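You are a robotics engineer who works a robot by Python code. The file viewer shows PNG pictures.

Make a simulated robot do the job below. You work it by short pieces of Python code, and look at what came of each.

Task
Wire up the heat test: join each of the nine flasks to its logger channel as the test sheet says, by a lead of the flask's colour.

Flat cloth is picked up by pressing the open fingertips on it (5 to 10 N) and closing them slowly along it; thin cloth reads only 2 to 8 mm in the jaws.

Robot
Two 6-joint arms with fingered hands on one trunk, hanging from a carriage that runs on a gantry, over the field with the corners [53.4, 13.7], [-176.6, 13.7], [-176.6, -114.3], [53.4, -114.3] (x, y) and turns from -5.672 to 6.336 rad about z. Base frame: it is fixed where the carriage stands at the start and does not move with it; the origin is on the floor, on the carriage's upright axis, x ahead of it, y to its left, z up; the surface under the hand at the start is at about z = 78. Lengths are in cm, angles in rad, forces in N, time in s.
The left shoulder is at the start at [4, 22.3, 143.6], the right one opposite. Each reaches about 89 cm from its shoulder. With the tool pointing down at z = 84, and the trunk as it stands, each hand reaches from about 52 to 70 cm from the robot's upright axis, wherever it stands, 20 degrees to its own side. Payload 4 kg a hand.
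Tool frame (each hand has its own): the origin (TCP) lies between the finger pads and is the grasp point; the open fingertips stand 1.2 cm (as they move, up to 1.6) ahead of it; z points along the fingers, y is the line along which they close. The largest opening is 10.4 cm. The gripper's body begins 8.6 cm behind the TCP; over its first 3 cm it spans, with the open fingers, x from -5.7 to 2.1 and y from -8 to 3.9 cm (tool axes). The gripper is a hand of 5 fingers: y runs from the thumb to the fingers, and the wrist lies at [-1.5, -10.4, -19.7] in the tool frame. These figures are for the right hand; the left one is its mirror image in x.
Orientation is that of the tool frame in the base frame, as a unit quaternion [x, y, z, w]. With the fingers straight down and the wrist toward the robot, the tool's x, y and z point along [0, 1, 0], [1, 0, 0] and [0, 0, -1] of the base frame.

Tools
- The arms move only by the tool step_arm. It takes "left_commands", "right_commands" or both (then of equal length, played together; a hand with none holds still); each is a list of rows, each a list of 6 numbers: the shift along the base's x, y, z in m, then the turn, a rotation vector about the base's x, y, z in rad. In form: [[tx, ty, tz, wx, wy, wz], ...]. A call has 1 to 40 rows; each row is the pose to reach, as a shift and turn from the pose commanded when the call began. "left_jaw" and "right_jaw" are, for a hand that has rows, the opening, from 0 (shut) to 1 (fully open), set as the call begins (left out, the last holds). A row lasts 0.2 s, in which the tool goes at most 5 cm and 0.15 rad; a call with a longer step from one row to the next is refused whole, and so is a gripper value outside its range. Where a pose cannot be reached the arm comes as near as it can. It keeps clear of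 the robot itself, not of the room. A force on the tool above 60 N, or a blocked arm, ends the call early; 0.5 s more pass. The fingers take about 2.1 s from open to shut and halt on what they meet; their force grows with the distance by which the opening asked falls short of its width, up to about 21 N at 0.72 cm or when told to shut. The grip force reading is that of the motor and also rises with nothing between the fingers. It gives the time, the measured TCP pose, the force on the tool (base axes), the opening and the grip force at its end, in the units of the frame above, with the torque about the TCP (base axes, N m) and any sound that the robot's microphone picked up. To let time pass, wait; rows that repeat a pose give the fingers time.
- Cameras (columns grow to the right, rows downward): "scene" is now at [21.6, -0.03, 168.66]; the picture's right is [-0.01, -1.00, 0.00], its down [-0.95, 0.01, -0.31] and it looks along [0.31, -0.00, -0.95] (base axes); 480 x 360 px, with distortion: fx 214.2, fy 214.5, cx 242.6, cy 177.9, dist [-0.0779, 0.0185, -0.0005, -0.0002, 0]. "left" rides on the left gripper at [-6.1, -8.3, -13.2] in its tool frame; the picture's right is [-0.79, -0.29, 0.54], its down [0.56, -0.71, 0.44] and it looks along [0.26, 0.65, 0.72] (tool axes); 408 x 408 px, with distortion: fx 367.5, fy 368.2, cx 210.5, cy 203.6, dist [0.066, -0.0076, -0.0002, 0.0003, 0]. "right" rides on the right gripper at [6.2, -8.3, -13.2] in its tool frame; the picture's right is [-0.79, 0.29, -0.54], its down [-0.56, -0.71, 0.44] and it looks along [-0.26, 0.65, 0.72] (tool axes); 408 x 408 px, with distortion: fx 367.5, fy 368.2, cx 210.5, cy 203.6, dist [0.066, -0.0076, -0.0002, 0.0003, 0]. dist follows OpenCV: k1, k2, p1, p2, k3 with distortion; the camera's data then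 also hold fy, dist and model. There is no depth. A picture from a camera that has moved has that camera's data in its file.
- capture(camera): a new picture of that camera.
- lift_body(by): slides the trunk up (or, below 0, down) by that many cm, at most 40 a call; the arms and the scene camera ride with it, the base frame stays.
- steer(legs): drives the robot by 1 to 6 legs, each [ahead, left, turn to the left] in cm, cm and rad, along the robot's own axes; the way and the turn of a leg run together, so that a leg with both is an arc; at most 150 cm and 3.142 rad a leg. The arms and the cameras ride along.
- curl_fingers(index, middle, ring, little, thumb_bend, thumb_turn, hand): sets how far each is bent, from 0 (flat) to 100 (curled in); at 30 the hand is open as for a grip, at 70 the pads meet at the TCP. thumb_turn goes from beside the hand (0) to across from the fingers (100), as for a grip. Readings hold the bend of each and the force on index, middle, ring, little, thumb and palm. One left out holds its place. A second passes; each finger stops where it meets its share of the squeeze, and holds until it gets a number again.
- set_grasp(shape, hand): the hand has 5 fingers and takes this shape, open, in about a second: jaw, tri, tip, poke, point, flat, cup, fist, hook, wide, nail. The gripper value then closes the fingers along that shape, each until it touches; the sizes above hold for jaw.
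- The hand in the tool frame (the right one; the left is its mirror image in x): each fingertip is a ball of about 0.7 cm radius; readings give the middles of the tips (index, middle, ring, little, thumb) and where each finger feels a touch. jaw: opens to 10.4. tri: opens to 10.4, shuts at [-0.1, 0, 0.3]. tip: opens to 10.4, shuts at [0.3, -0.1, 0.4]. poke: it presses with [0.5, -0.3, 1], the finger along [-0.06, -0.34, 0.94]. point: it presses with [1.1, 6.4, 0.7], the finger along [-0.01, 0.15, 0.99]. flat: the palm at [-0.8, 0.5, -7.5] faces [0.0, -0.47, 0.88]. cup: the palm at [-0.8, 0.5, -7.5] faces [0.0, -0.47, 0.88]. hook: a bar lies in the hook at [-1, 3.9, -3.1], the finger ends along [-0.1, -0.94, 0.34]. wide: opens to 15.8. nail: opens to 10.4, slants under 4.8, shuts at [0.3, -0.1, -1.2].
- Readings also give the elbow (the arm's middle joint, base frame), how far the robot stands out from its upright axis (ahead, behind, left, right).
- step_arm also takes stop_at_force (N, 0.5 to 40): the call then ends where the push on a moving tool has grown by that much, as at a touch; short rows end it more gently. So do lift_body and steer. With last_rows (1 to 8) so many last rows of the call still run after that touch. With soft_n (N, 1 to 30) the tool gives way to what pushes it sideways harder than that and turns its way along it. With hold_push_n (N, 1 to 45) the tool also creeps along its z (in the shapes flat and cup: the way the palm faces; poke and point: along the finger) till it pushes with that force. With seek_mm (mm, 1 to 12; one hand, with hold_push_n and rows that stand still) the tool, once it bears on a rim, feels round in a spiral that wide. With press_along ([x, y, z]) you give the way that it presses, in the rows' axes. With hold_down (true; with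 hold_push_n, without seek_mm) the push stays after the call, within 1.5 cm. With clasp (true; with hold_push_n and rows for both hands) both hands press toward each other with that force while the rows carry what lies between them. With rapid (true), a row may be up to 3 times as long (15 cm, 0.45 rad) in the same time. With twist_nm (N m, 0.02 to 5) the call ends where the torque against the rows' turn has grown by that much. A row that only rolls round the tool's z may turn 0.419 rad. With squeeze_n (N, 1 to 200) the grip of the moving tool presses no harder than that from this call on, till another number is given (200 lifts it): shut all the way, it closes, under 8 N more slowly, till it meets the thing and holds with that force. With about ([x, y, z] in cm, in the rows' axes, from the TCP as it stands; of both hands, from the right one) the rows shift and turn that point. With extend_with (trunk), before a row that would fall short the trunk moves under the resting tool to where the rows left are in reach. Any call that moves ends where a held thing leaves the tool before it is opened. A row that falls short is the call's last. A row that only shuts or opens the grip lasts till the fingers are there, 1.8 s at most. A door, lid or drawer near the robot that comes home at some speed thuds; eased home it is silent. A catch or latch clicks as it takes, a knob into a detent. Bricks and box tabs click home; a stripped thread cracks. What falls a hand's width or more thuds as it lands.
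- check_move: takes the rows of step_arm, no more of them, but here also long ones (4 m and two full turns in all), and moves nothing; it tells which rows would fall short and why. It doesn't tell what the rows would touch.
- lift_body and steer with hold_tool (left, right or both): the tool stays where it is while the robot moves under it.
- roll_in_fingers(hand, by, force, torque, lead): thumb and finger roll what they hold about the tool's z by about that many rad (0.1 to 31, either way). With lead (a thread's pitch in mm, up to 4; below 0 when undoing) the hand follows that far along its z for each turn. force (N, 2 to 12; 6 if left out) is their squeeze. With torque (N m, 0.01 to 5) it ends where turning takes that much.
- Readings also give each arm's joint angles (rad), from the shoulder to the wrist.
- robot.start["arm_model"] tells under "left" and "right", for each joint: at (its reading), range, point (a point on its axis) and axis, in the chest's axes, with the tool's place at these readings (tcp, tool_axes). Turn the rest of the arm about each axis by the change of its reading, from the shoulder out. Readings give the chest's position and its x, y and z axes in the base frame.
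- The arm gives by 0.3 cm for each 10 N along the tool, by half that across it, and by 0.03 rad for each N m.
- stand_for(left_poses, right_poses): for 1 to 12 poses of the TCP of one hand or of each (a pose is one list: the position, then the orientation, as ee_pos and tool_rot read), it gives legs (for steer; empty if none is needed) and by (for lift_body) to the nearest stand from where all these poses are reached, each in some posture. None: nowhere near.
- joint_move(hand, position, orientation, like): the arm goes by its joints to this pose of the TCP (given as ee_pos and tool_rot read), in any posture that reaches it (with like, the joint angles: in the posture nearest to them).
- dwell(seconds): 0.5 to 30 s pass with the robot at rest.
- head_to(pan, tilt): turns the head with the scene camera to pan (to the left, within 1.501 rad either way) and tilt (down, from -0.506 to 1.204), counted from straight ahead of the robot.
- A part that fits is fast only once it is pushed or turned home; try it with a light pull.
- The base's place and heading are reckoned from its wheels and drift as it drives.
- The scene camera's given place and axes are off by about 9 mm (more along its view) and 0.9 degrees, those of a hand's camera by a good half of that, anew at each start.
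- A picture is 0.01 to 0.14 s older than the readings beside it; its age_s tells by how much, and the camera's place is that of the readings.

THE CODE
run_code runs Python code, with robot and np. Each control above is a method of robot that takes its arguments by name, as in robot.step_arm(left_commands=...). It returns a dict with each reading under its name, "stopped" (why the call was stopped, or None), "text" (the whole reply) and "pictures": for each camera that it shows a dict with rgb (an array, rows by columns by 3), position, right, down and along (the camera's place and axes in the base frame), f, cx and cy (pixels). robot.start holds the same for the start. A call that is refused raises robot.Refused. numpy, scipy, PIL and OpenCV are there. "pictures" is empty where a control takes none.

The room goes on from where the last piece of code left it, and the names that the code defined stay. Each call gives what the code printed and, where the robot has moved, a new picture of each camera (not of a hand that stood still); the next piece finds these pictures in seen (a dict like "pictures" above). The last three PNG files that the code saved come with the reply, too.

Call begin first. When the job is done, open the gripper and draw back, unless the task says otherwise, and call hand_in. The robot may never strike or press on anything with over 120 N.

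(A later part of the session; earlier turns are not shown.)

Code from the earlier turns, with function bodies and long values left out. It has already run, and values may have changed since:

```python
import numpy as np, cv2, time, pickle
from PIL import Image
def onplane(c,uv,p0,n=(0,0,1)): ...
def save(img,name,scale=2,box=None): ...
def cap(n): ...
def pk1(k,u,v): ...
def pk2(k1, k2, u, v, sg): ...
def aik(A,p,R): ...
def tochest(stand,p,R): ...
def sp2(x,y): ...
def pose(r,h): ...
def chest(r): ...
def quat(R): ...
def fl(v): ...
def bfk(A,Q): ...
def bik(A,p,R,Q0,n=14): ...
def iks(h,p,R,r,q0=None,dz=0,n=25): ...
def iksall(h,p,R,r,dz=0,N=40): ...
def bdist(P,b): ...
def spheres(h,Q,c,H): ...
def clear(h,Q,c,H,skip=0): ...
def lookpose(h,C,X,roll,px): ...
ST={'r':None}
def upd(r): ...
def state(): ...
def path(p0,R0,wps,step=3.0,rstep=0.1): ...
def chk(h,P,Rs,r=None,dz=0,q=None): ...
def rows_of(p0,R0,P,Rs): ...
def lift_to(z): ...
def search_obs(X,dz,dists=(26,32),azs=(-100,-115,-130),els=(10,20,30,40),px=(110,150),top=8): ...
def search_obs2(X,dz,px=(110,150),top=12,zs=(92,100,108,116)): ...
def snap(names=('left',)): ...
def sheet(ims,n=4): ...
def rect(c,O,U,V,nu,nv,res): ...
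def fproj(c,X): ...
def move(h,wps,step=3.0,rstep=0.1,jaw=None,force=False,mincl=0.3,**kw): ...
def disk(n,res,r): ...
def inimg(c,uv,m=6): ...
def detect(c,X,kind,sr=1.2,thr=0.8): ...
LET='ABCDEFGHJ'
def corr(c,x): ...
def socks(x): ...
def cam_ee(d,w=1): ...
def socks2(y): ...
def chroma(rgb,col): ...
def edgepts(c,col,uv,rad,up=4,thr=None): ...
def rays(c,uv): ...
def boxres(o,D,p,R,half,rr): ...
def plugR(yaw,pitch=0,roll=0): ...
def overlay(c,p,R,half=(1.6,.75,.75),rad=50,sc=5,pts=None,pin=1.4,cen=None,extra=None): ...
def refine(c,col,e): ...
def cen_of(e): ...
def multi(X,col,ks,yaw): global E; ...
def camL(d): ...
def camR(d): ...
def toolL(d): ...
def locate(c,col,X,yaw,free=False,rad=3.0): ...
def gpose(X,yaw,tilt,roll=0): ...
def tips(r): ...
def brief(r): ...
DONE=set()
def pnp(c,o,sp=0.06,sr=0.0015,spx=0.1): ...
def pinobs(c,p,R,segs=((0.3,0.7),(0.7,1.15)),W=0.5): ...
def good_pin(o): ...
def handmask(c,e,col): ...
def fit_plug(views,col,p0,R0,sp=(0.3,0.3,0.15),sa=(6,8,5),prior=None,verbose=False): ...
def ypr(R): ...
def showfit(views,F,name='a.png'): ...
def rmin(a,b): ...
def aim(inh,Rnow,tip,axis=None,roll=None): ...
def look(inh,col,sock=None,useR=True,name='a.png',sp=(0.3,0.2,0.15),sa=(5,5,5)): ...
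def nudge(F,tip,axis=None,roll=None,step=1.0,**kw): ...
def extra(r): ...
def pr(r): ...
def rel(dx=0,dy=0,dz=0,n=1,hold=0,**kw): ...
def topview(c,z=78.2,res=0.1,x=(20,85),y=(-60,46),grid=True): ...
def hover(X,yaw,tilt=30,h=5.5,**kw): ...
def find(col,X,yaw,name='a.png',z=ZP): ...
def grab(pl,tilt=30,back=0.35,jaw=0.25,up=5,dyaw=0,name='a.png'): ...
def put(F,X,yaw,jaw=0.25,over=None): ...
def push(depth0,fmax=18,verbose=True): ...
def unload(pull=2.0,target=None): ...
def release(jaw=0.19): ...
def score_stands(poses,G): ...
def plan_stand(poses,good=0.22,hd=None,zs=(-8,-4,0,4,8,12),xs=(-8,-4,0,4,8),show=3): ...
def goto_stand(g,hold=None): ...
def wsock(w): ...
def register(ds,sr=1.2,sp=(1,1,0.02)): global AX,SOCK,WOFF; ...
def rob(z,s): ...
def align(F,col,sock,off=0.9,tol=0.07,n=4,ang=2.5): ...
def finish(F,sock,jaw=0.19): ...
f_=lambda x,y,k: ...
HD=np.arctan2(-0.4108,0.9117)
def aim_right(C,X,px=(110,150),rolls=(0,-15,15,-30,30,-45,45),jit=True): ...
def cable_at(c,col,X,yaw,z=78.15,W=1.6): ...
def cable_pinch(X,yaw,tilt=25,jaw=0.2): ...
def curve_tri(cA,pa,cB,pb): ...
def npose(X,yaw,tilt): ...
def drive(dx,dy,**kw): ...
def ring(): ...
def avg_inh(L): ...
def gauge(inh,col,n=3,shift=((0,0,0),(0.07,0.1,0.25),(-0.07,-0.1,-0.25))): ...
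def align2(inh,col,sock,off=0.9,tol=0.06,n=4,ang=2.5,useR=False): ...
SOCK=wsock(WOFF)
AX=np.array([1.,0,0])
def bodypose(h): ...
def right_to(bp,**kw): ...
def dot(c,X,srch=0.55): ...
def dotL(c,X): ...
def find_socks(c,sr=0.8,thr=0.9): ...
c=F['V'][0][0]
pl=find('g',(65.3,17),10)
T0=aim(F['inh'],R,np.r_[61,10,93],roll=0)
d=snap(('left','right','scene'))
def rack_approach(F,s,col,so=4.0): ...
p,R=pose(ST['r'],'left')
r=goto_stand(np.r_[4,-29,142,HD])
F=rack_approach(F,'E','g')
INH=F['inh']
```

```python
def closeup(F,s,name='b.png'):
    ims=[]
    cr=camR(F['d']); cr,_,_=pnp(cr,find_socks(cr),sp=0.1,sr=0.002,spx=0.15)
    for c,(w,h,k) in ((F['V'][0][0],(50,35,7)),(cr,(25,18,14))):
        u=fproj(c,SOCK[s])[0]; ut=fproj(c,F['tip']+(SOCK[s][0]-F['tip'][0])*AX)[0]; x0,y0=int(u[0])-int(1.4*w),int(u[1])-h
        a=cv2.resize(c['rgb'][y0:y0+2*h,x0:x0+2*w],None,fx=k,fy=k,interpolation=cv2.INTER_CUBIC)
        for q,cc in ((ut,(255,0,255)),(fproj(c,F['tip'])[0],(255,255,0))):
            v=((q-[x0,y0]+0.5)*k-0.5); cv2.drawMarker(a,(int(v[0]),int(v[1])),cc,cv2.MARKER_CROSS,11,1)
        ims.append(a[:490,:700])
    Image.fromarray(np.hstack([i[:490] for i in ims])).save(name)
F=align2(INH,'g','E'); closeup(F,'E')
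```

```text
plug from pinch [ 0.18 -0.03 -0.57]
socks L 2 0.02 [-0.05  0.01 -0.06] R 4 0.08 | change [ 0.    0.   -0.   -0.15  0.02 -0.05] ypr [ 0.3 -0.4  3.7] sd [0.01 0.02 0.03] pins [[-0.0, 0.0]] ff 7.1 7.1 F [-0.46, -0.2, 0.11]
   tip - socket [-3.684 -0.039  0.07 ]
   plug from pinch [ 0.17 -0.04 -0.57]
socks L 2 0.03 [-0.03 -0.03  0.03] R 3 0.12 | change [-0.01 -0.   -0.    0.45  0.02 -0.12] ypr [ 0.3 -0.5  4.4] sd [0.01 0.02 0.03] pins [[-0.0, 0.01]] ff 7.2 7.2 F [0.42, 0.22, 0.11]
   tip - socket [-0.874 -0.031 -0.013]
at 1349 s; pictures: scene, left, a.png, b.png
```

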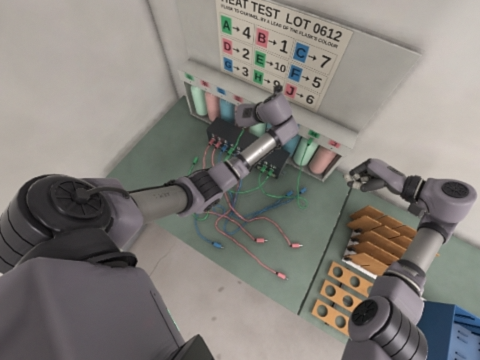

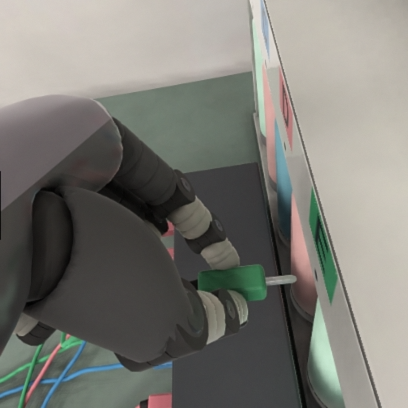

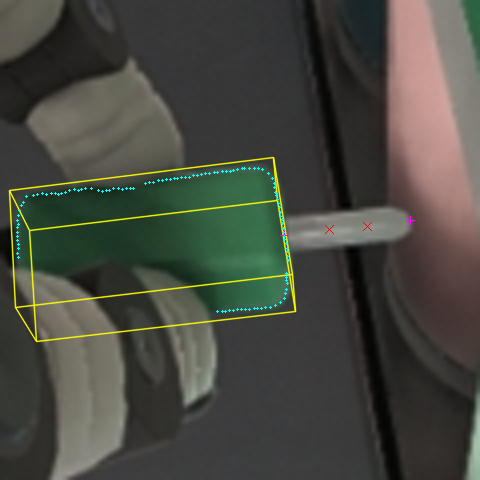

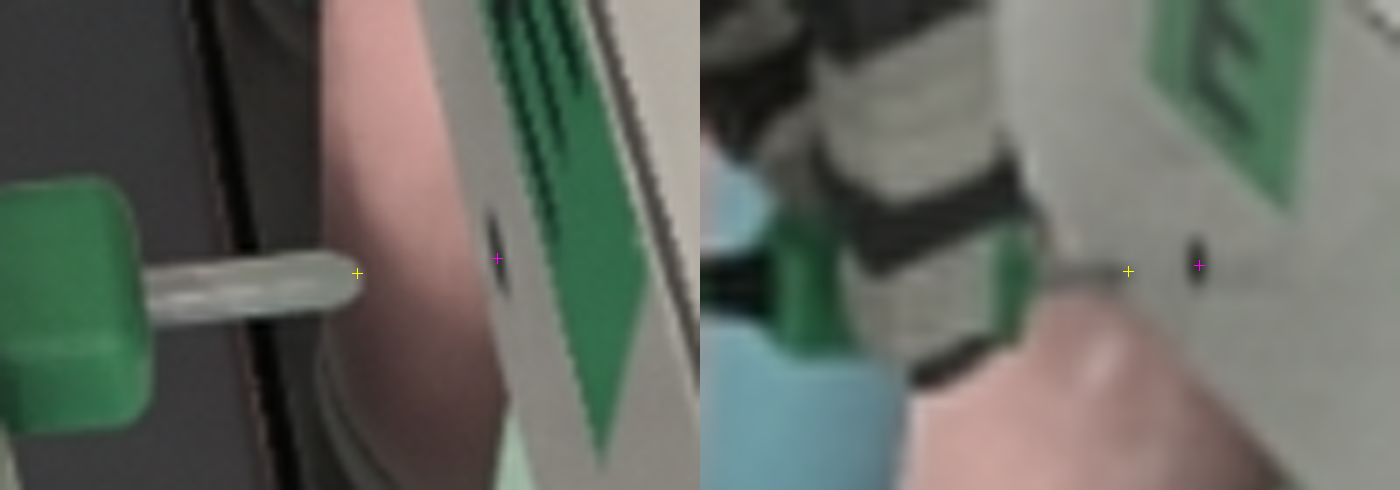

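```python
rel(0,0.02,0.03,hold=1)
print(finish(F,'E',jaw=0.22),DONE)
```

```text
-0.11:0.0,-0.2,-0.0 | 0.14:0.0,0.2,0.0 | 0.40:-1.9,-0.1,0.2 | 0.56:-4.0,1.0,0.4 | 0.88:-3.4,0.6,0.1 | 0.94:-9.3,-0.2,0.9 | 1.11:-12.3,-0.3,1.0 | 1.38:-11.5,-1.2,0.7 snap | 1.53:-13.1,-0.9,0.4
75.26:-7.2,-0.9,-1.1 | 75.26:-2.0,0.4,-2.1 | 75.19:0.9,-0.2,-0.2 | 75.22:2.1,0.2,-0.1
True {'6', '3', '7', '4', '9', 'E', '1', '2', 'H', '5', '10'}
at 1371 s; pictures: scene, left
```

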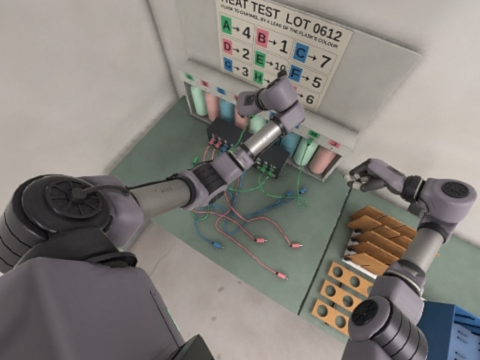

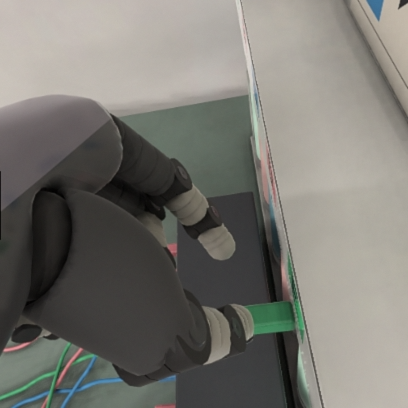

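```python
move('left',gpose((60,-2,108),0,30),step=2)
r=goto_stand(np.r_[-10,-28,142,HD])
move('left',gpose((46,8,100),5,30),step=2)
d=snap(('left','right','scene')); save(d['right']['rgb'],'a.png',2); save(d['left']['rgb'],'b.png',2); save(d['scene']['rgb'],'c.png',5,(150,90,350,260))
```

```text
Traceback (most recent call last):
  File "code198", line 1, in <module>
    move('left',gpose((60,-2,108),0,30),step=2)
    ~~~~^^^^^^^^^^^^^^^^^^^^^^^^^^^^^^^^^^^^^^^
RuntimeError: path check: margin [ 0.11  0.09  0.06  0.04  0.03  0.01 -0.   -0.01] clear [ 7.1  8.7 10.3 11.9 13.6 15.3 17.1 18.9] other [15.9 16.3 16.9 17.7 18.6 19.7 21.  22.3]
at 1371 s; pictures: none, as the robot has not moved
```

```python
r=goto_stand(np.r_[-12,-29,142,HD])
move('left',gpose((47,8,100),5,30),step=2)
d=snap(('left','right','scene')); save(d['right']['rgb'],'a.png',2); save(d['left']['rgb'],'b.png',2); save(d['scene']['rgb'],'c.png',5,(150,90,350,260))
```

```text
Traceback (most recent call last):
  File "code199", line 1, in <module>
    r=goto_stand(np.r_[-12,-29,142,HD])
RuntimeError: drive too close for left
at 1371 s; pictures: none, as the robot has not moved
```

```python
p,R=pose(ST['r'],'left'); move('left',(p+[-5,0,0],R),step=2)
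r=goto_stand(np.r_[-12,-29,142,HD])
move('left',gpose((47,8,99),5,30),step=2)
d=snap(('left','right','scene')); save(d['right']['rgb'],'a.png',2); save(d['left']['rgb'],'b.png',2); save(d['scene']['rgb'],'c.png',5,(150,60,350,230))
```

```text
stand [-12.05, -28.97, 141.93] -0.415 hand [52.75, -7.15, 107.36]
at 1377 s; pictures: scene, right, left, a.png, b.png, c.png
```

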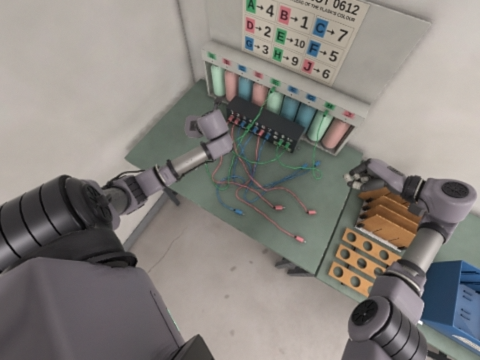

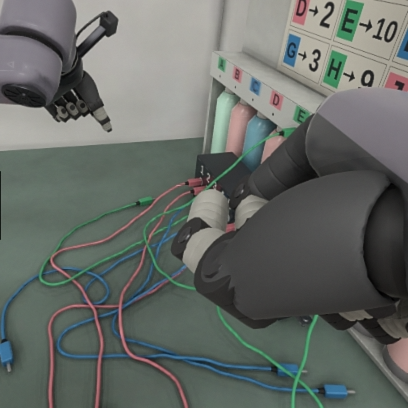

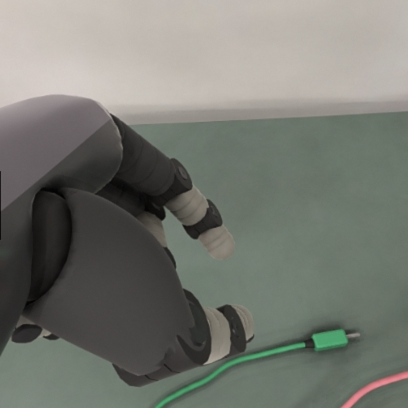

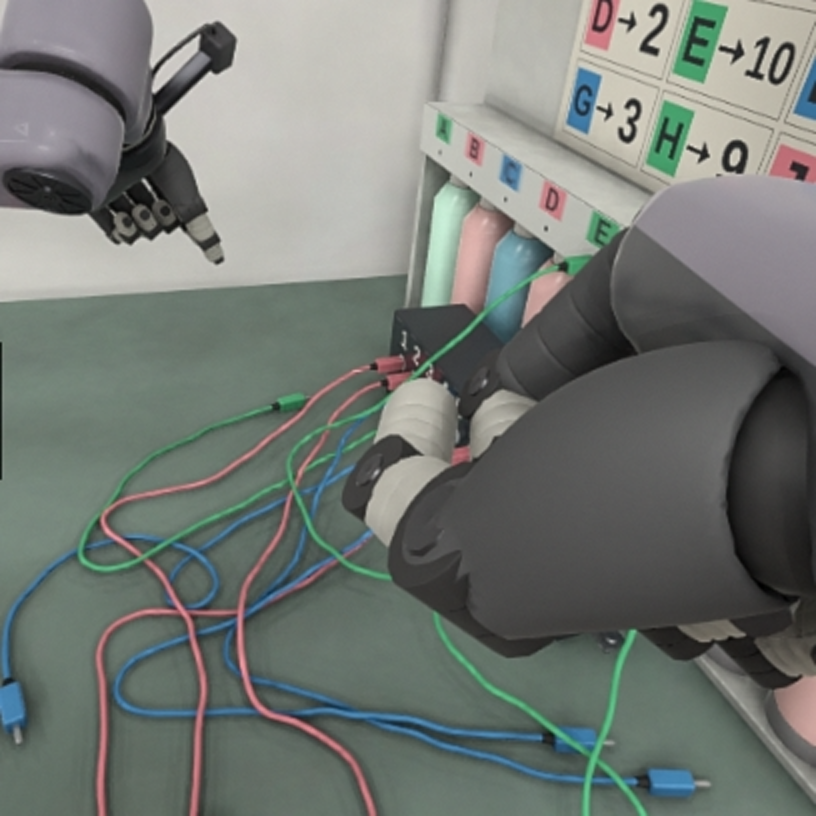

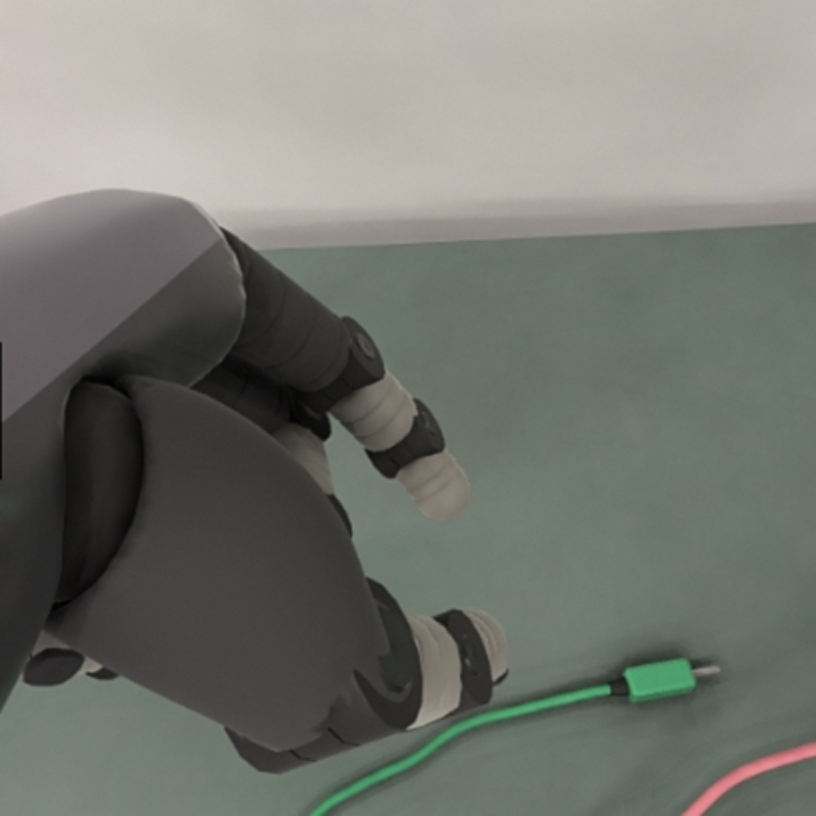

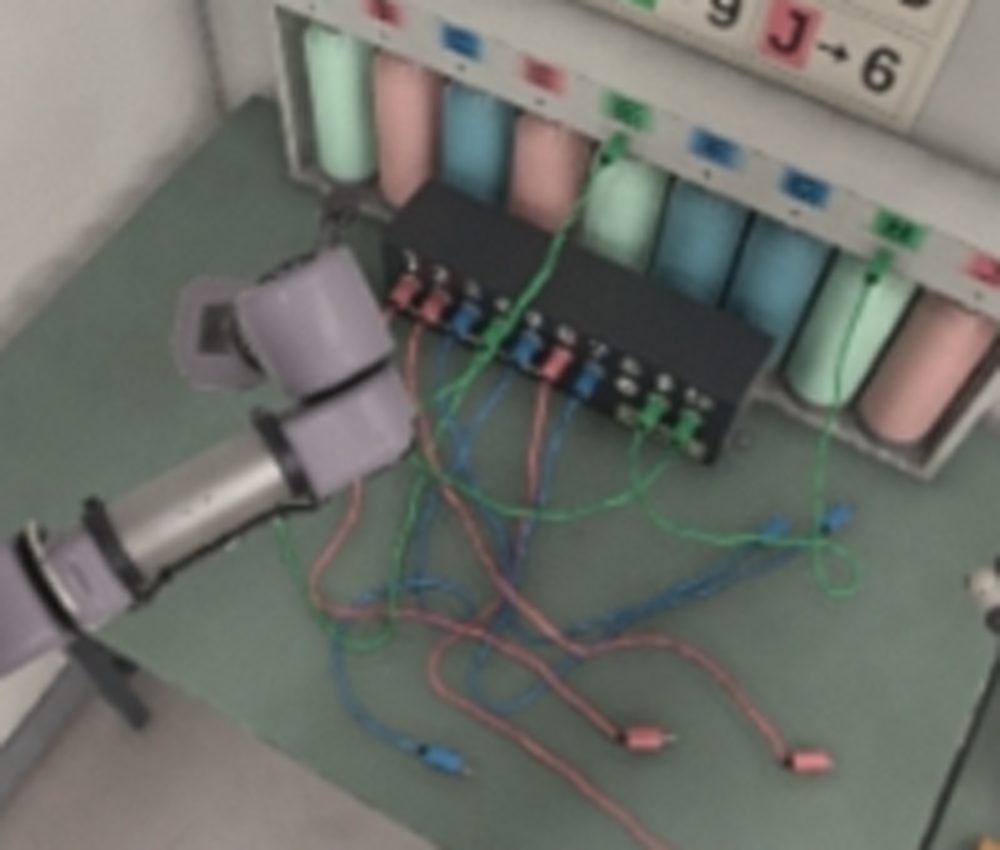

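```python
r=goto_stand(np.r_[-9,-29,132,HD])
hover((55.6,11.5),10,h=6)
pl=find('g',(55.6,11.5),12,name='b.png')
assert pl['inl']>0.7
F=grab(pl,jaw=0.22,up=7,back=0.45,dyaw=1)
```

```text
stand [-8.88, -29.03, 131.98] -0.416 hand [49.69, 7.65, 89.25]
plug [56.02 11.2  78.55] 10.0 inliers 0.89
STOPPED stopped in row 12 (left hand): the force on the tool changed by as much as was asked; the commanded pose now lies on the row's line, as far along as the tool got
tips z [78.95 79.  ]
t 1388.3 stop None ee [55.4, 10.99, 79.17] F [0.72, -1.61, 5.37] w 0.35 ff [14.7, 0.0, 0.1, 0.1, 20.7, 0.0] tips [-0.55, 0.72, 0.43] [0.06, -1.24, 0.29] {}
on table [56.04 10.92 78.53] [ 4.7 -0.3  1.9] in hand [-0.218 -0.365  0.891] [-0.805 -0.326  0.495]
t 1391.2 stop None ee [55.09, 10.98, 85.94] F [0.8, 0.3, 0.4] w 0.27 ff [7.7, 0.0, 0.0, 0.0, 7.7, 0.1] tips [-0.59, 0.83, 0.43] [-0.05, -1.36, 0.37] {}
   plug from pinch [ 0.26 -0.06 -0.5 ]
socks L 0 0 [0. 0. 0.] R 5 0.04 | change [ 0.08  0.07 -0.03  1.51 -1.17  3.7 ] ypr [8.3 0.8 3.7] sd [0.01 0.04 0.11] pins [[-0.0, 0.0]] ff 7.7 7.6 F [-0.34, -0.19, -0.59]
at 1392 s; pictures: scene, right, left, b.png, a.png
```

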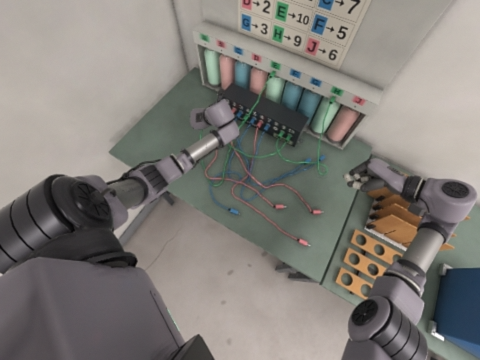

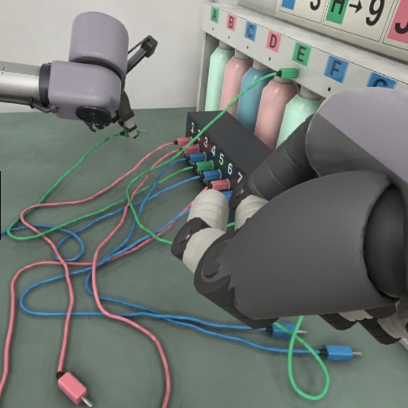

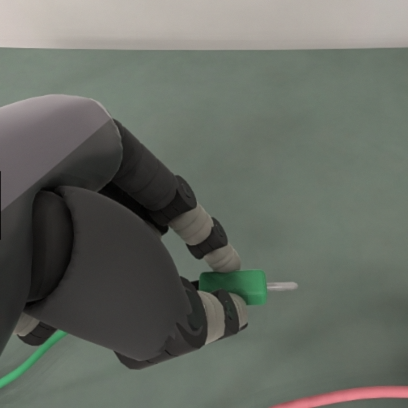

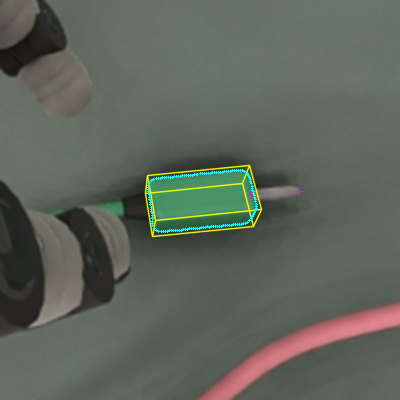

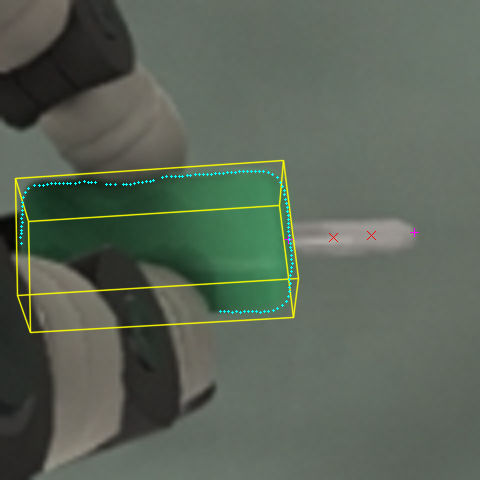

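```python
p,R=F['tool']
T0=aim(F['inh'],R,np.r_[57,13,92],roll=0)
r=move('left',[T0],step=1.5); brief(r)
r=lift_to(142)
r=goto_stand(np.r_[-4,-13,142,HD],hold='left'); brief(r)
r=goto_stand(np.r_[4,2,142,HD]); brief(r)
d=snap(('left','right','scene')); save(d['right']['rgb'],'a.png',2); print(r['left_joint angles'],r['left_elbow'])
```

```text
t 1393.9 stop None ee [53.49, 13.33, 92.65] F [0.1, -0.9, -0.1] w 0.27 ff [7.6, 0.0, 0.0, 0.0, 7.5, 0.0] tips [-0.59, 0.83, 0.43] [-0.05, -1.36, 0.37] {}
stand [-3.8, -12.67, 141.83] -0.412 hand [53.51, 13.86, 102.6]
t 1399.9 stop None ee [53.51, 13.86, 102.6] F [-0.2, 0.1, -1.0] w 0.27 ff [7.7, 0.0, 0.0, 0.0, 7.7, 0.0] tips [-0.59, 0.83, 0.43] [-0.05, -1.36, 0.37] {}
stand [3.97, 2.0, 141.88] -0.416 hand [61.31, 28.62, 102.88]
t 1401.7 stop None ee [61.31, 28.62, 102.88] F [0.2, 0.8, -0.4] w 0.27 ff [7.6, 0.0, 0.0, 0.0, 7.7, 0.0] tips [-0.59, 0.83, 0.43] [-0.05, -1.36, 0.37] {}
[0.096, 0.225, 0.0, 1.812, -0.527, -1.895, 2.239] [25.17, 25.28, 108.63]
at 1402 s; pictures: scene, right, left, a.png
```

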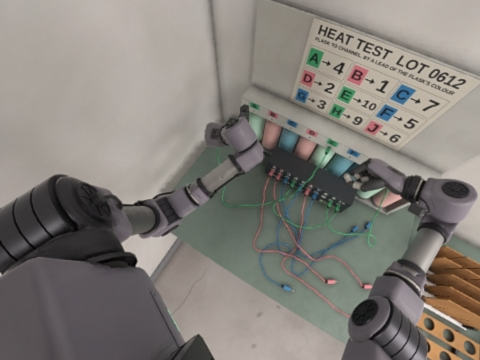

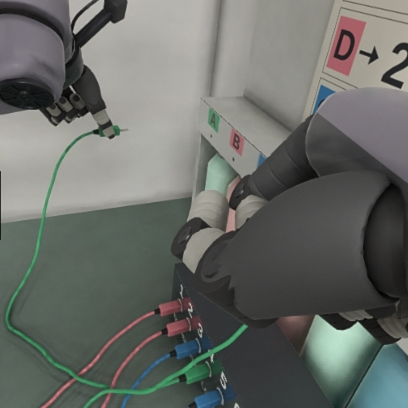

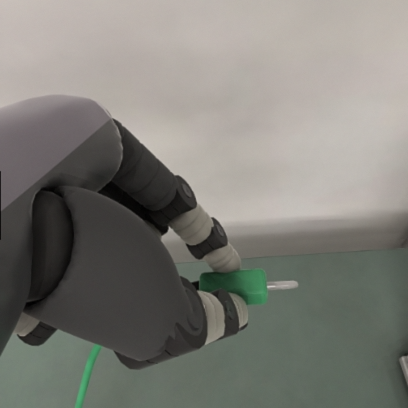

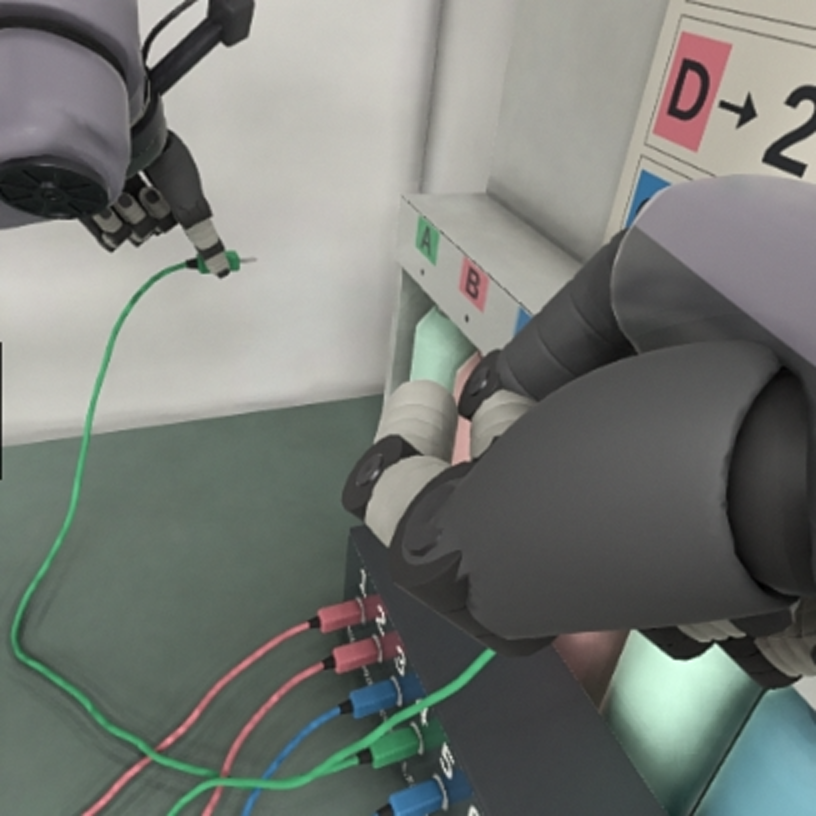

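```python
F=rack_approach(F,'A','g'); INH=F['inh']
```

```text
registered [-0.064  0.033  0.   ] sd [0.111 0.05  0.003] n [1, 2] max res 0.5
   plug from pinch [ 0.25 -0.04 -0.57]
socks L 1 0.0 [-0. -0.  0.] R 2 0.01 | change [ 0.03  0.02 -0.06  0.66 -2.93  0.28] ypr [-0.   3.   3.9] sd [0.01 0.02 0.04] pins [[-0.0, 0.01], [-0.01, 0.0]] ff 7.7 7.9 F [-0.01, -0.35, -0.33]
   tip - socket [-4.024 -0.08  -0.097]
   plug from pinch [ 0.25 -0.03 -0.61]
socks L 1 0.0 [-0.  0. -0.] R 2 0.01 | change [ 0.    0.01 -0.03  0.29 -0.71 -0.28] ypr [-0.4  3.6  4.2] sd [0.01 0.02 0.04] pins [[-0.0, 0.01], [-0.01, 0.01]] ff 7.8 7.7 F [-0.37, -0.02, -0.2]
   tip - socket [-4.02  -0.081 -0.091]
   plug from pinch [ 0.24 -0.03 -0.61]
socks L 1 0.0 [-0.02 -0.03  0.01] R 2 0.01 | change [ 0.   -0.    0.   -0.21 -0.61 -0.05] ypr [0.  0.7 3.9] sd [0.01 0.02 0.04] pins [[-0.0, 0.01], [-0.01, 0.0]] ff 7.8 7.8 F [0.54, -0.47, -0.24]
   tip - socket [-3.677 -0.015  0.127]
at 1408 s; pictures: scene, left, c.png, b.png
```

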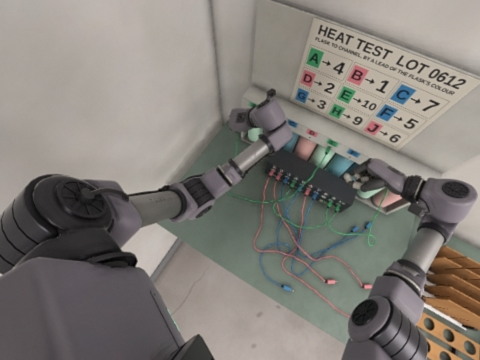

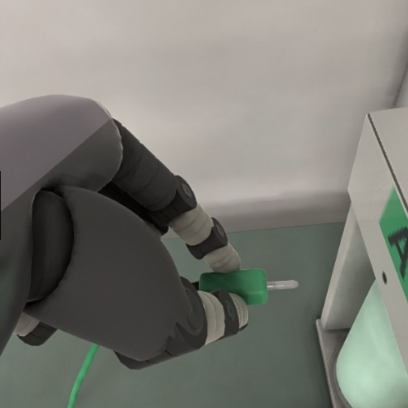

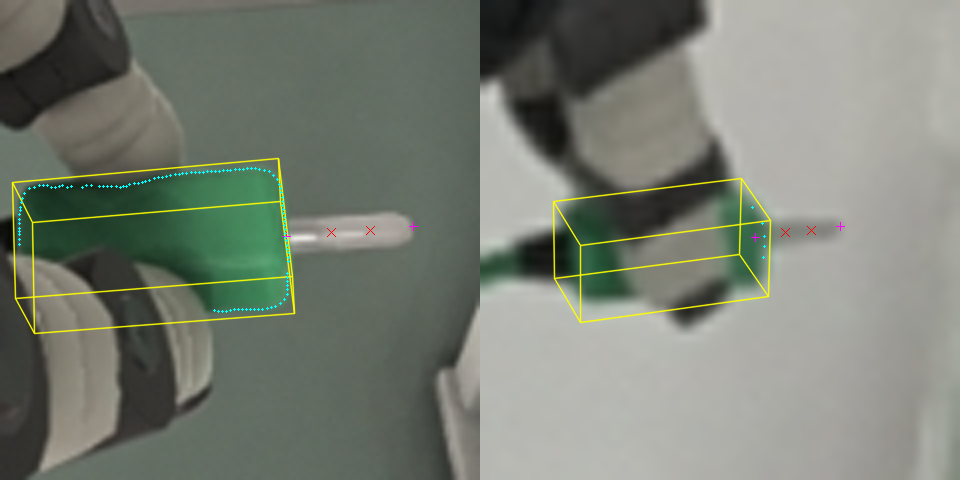

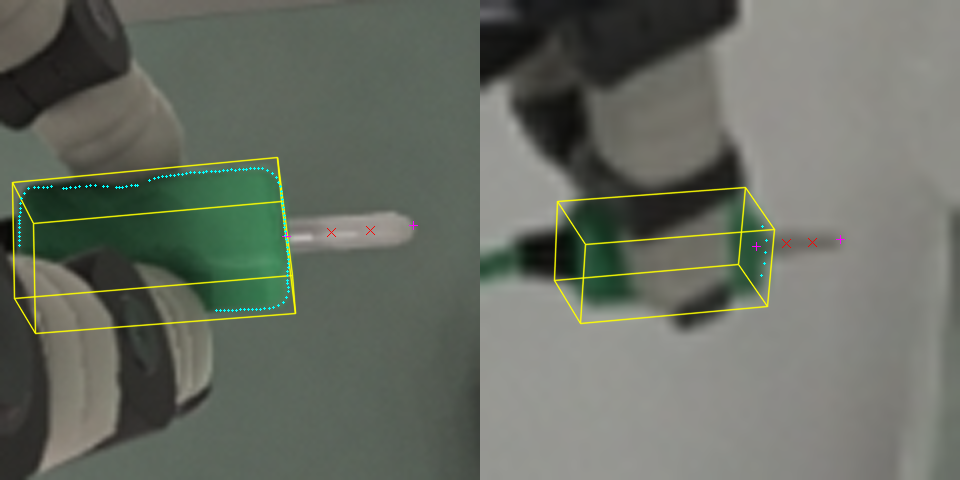

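```python
F=align2(INH,'g','A'); closeup(F,'A')
```

```text
plug from pinch [ 0.25 -0.02 -0.61]
socks L 1 0.0 [-0.02 -0.02  0.01] R 2 0.01 | change [ 0.    0.   -0.   -0.05  0.   -0.14] ypr [-0.1  0.7  3.9] sd [0.01 0.02 0.03] pins [[-0.0, 0.01]] ff 7.8 7.8 F [-0.06, -0.15, -0.24]
   tip - socket [-3.672 -0.022  0.125]
   plug from pinch [ 0.23 -0.03 -0.61]
socks L 1 0.0 [-0.05  0.    0.01] R 2 0.04 | change [-0.01 -0.   -0.    0.46 -0.01 -0.16] ypr [-0.1  0.6  4.4] sd [0.01 0.02 0.03] pins [[-0.0, 0.01]] ff 7.7 7.9 F [0.21, -0.53, -0.51]
   tip - socket [-0.911  0.026 -0.06 ]
   plug from pinch [ 0.23 -0.03 -0.61]
socks L 1 0.0 [-0.05  0.    0.01] R 2 0.04 | change [-0.01  0.   -0.    0.44 -0.   -0.3 ] ypr [-0.3  0.6  4.4] sd [0.01 0.02 0.03] pins [[-0.0, 0.01]] ff 7.9 7.8 F [-0.3, 0.08, -0.21]
   tip - socket [-0.92   0.025 -0.071]
   plug from pinch [ 0.23 -0.03 -0.61]
socks L 1 0.01 [-0.04 -0.07  0.02] R 2 0.04 | change [-0.01  0.   -0.    0.22 -0.   -0.15] ypr [-0.1  0.6  4.1] sd [0.01 0.02 0.03] pins [[-0.0, 0.01]] ff 7.7 7.7 F [0.23, -0.21, -0.17]
   tip - socket [-0.873 -0.071  0.067]
   plug from pinch [ 0.23 -0.04 -0.61]
socks L 1 0.0 [-0.03 -0.05  0.02] R 2 0.06 | change [-0.01 -0.   -0.    0.41  0.   -0.03] ypr [-0.1  0.7  4.3] sd [0.01 0.02 0.03] pins [[-0.0, 0.01]] ff 7.7 7.7 F [-0.41, 0.32, -0.23]
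   tip - socket [-1.005 -0.029 -0.073]
at 1415 s; pictures: scene, left, a.png, b.png
```

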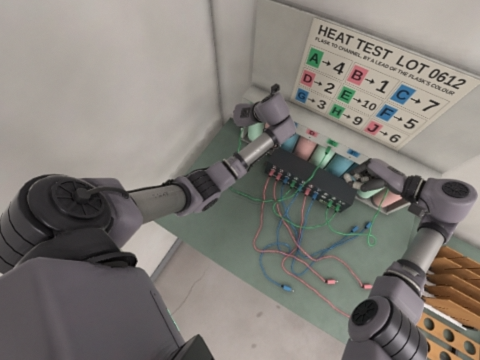

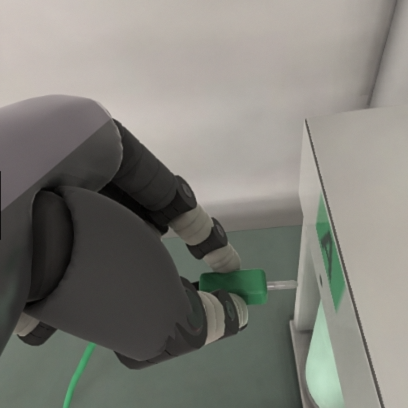

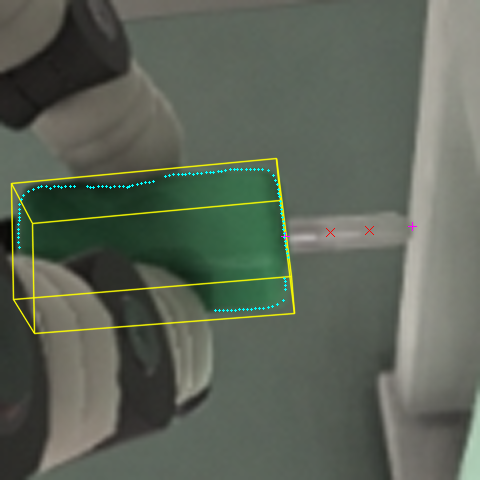

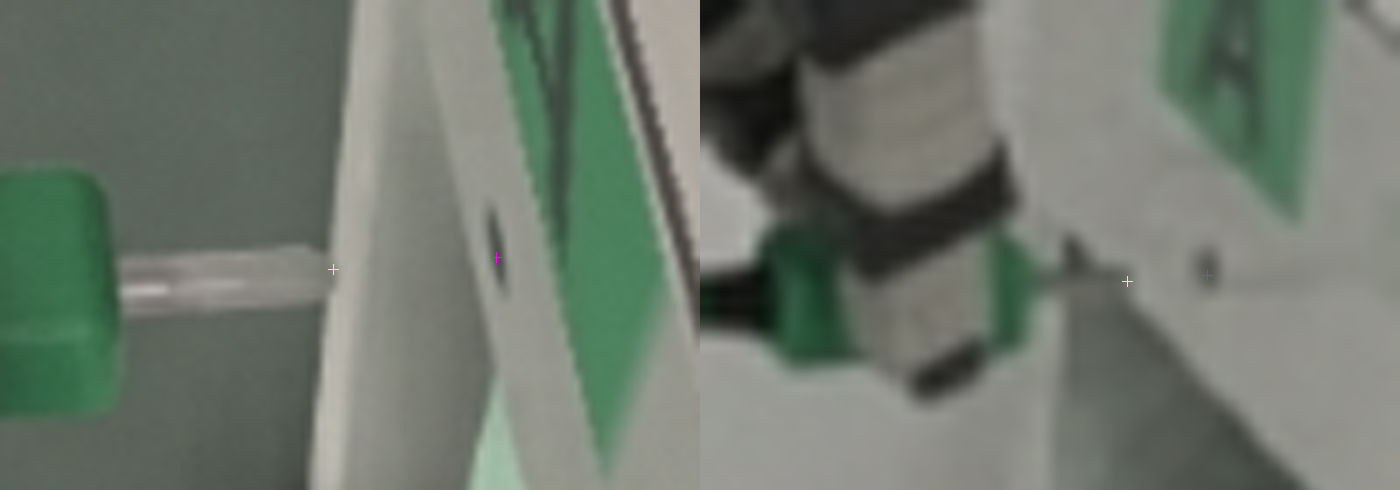

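```python
rel(0,0.03,0.08,hold=1)
print(finish(F,'A',jaw=0.22),DONE)
```

```text
0.20:-0.2,-0.0,-0.5 | 0.27:-0.4,0.6,-0.5 | 0.52:-2.9,0.2,0.1 | 0.61:-3.4,1.1,0.1 | 0.86:-6.7,0.3,0.1 | 0.99:-9.7,0.3,0.6 | 1.09:-13.2,-0.7,0.6 | 1.39:-12.4,0.0,0.3 snap | 1.41:-15.0,-1.2,0.6
75.36:-10.6,-0.6,1.0 | 75.17:-4.1,0.7,-1.3 | 75.08:1.3,0.9,-1.3 | 75.08:3.1,-0.1,0.7
True {'6', '3', '7', '4', '9', 'E', 'A', '1', '2', 'H', '5', '10'}
at 1434 s; pictures: scene, left
```

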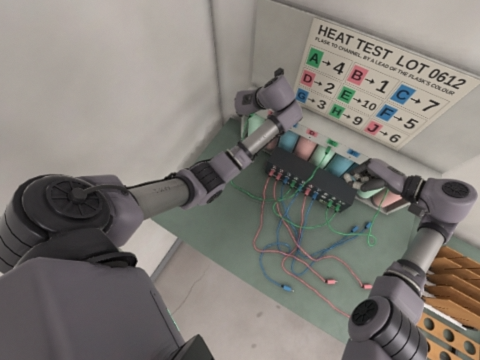

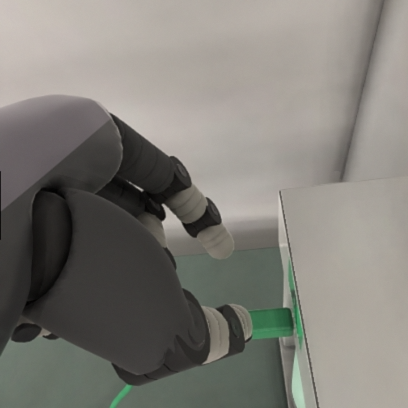

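```python
def backoff():
    p,R=pose(ST['r'],'left'); move('left',(p+[-5,0,0],R),step=2)
backoff()
r=goto_stand(np.r_[-18,-6,142,HD])
move('left',gpose((43,26,101),-15,30),step=2)
r=goto_stand(np.r_[-21,-30,142,HD])
d=snap(('left','right','scene')); save(d['right']['rgb'],'b.png',2); save(d['scene']['rgb'],'c.png',5,(150,50,350,220))
r=goto_stand(np.r_[-22,-56,130,HD])
hover((39.5,-32.75),-55,h=6)
pl=find('r',(39.5,-32.75),-60)
```

```text
stand [-18.14, -5.63, 141.94] -0.416 hand [47.0, 17.21, 107.43]
stand [-21.34, -30.37, 141.92] -0.413 hand [39.25, 1.41, 101.1]
stand [-21.7, -55.52, 129.95] -0.41 hand [38.8, -23.59, 89.47]
plug [ 39.52 -32.79  78.55] -60.0 inliers 0.99
at 1449 s; pictures: scene, right, left, b.png, c.png, a.png
```

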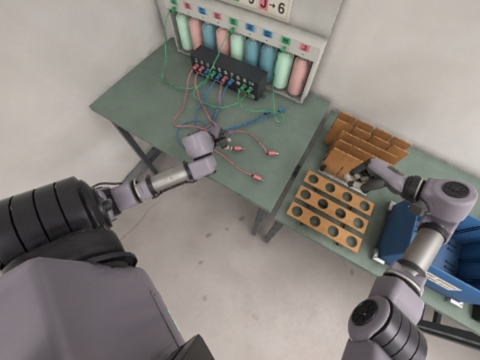

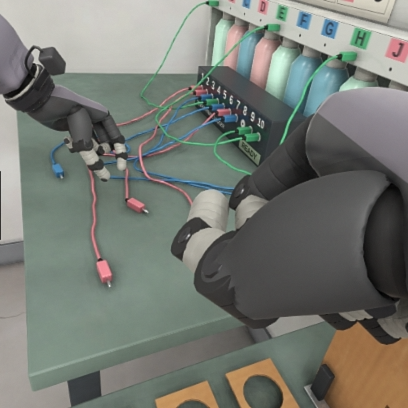

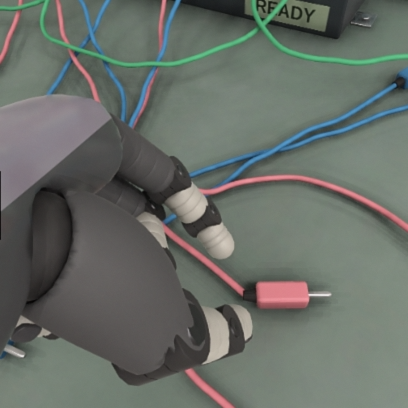

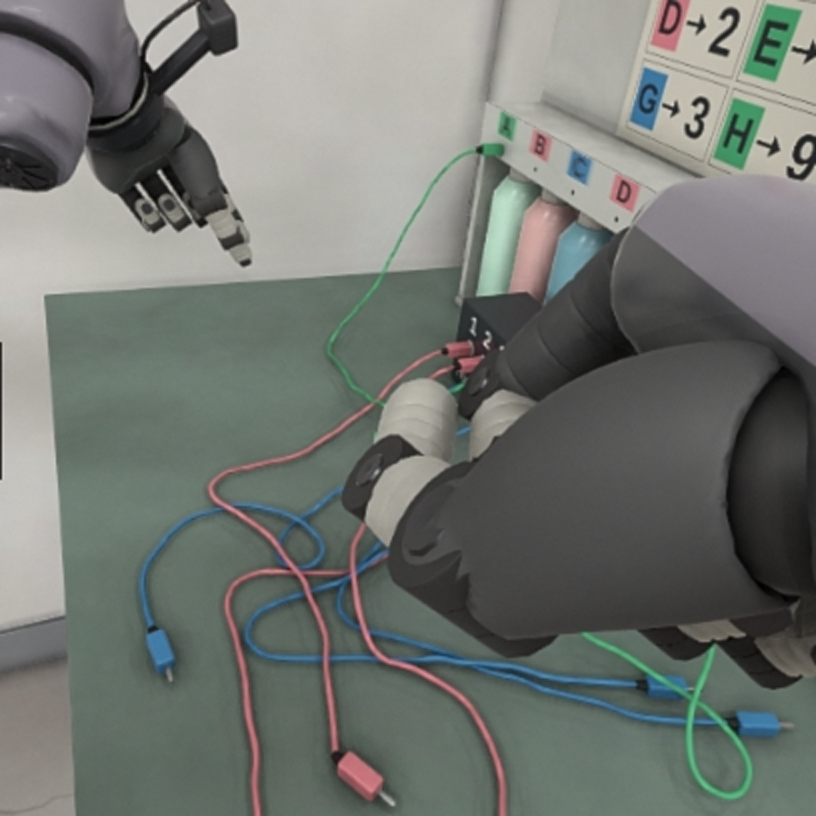

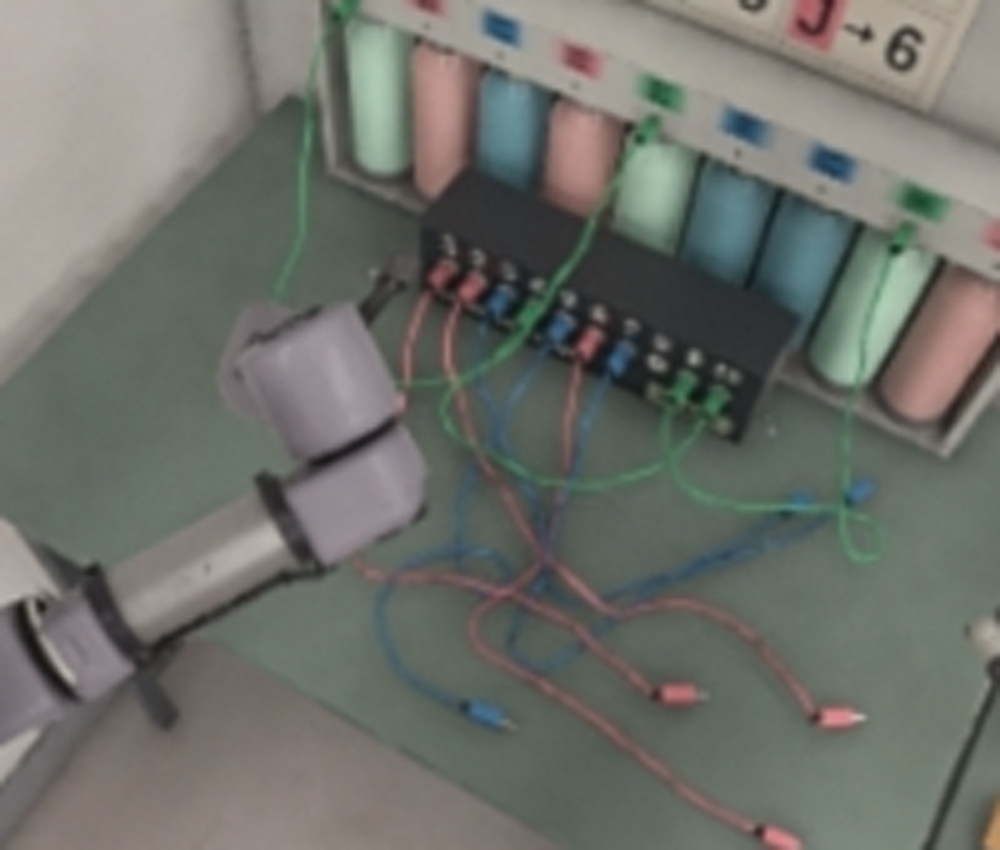

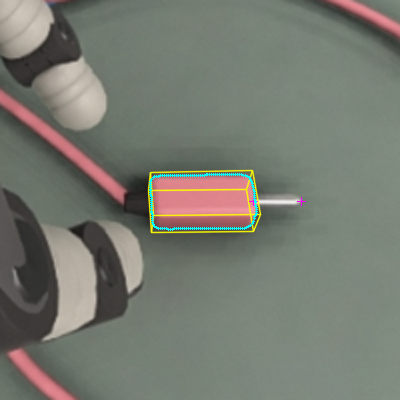

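```python
F=grab(pl,jaw=0.24,up=7,back=0.45,dyaw=2)
p,R=F['tool']
T0=aim(F['inh'],R,np.r_[43,-26,92],roll=0)
r=move('left',[T0],step=1.5); brief(r)
r=goto_stand(np.r_[-20,-20,142,HD]); brief(r)
d=snap(('left','right','scene')); save(d['right']['rgb'],'b.png',2)
```

```text
STOPPED stopped in row 12 (left hand): the force on the tool changed by as much as was asked; the commanded pose now lies on the row's line, as far along as the tool got
tips z [78.88 78.98]
t 1456.9 stop None ee [38.98, -31.95, 79.01] F [-0.19, -0.18, 2.33] w 1.44 ff [11.3, 0.0, 0.0, 0.0, 13.7, 0.1] tips [-0.51, 1.2, 0.29] [-0.05, -1.16, 0.18] {}
on table [ 39.57 -32.71  78.55] [-63.4  -0.1   1.1] in hand [-0.548 -0.148  0.93 ] [-0.811 -0.308  0.497]
t 1459.9 stop None ee [39.04, -32.06, 85.94] F [-0.3, 0.2, -0.2] w 1.37 ff [4.9, 0.0, 0.0, 0.0, 4.7, 0.0] tips [-0.51, 1.2, 0.29] [-0.14, -1.26, 0.3] {}
   plug from pinch [ 0.6  -0.06 -0.45]
socks L 0 0 [0. 0. 0.] R 7 0.08 | change [ 0.08  0.   -0.02  2.64 -0.92  4.2 ] ypr [-59.3   0.9   3.7] sd [0.01 0.04 0.1 ] pins [[0.0, 0.01]] ff 4.9 4.9 F [0.18, -0.17, 0.2]
t 1463.8 stop None ee [39.23, -26.11, 92.7] F [-0.3, -0.8, -0.3] w 1.14 ff [4.8, 0.0, 0.0, 0.1, 4.9, 0.1] tips [-0.62, 1.22, 0.31] [-0.05, -1.16, 0.22] {}
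stand [-20.26, -20.52, 141.9] -0.404 hand [40.39, 9.21, 104.59]
t 1468.4 stop None ee [40.39, 9.21, 104.59] F [0.3, 0.1, 0.4] w 1.14 ff [5.0, 0.0, 0.0, 0.1, 4.9, 0.0] tips [-0.62, 1.22, 0.31] [-0.05, -1.16, 0.22] {}
at 1469 s; pictures: scene, right, left, a.png, b.png
```

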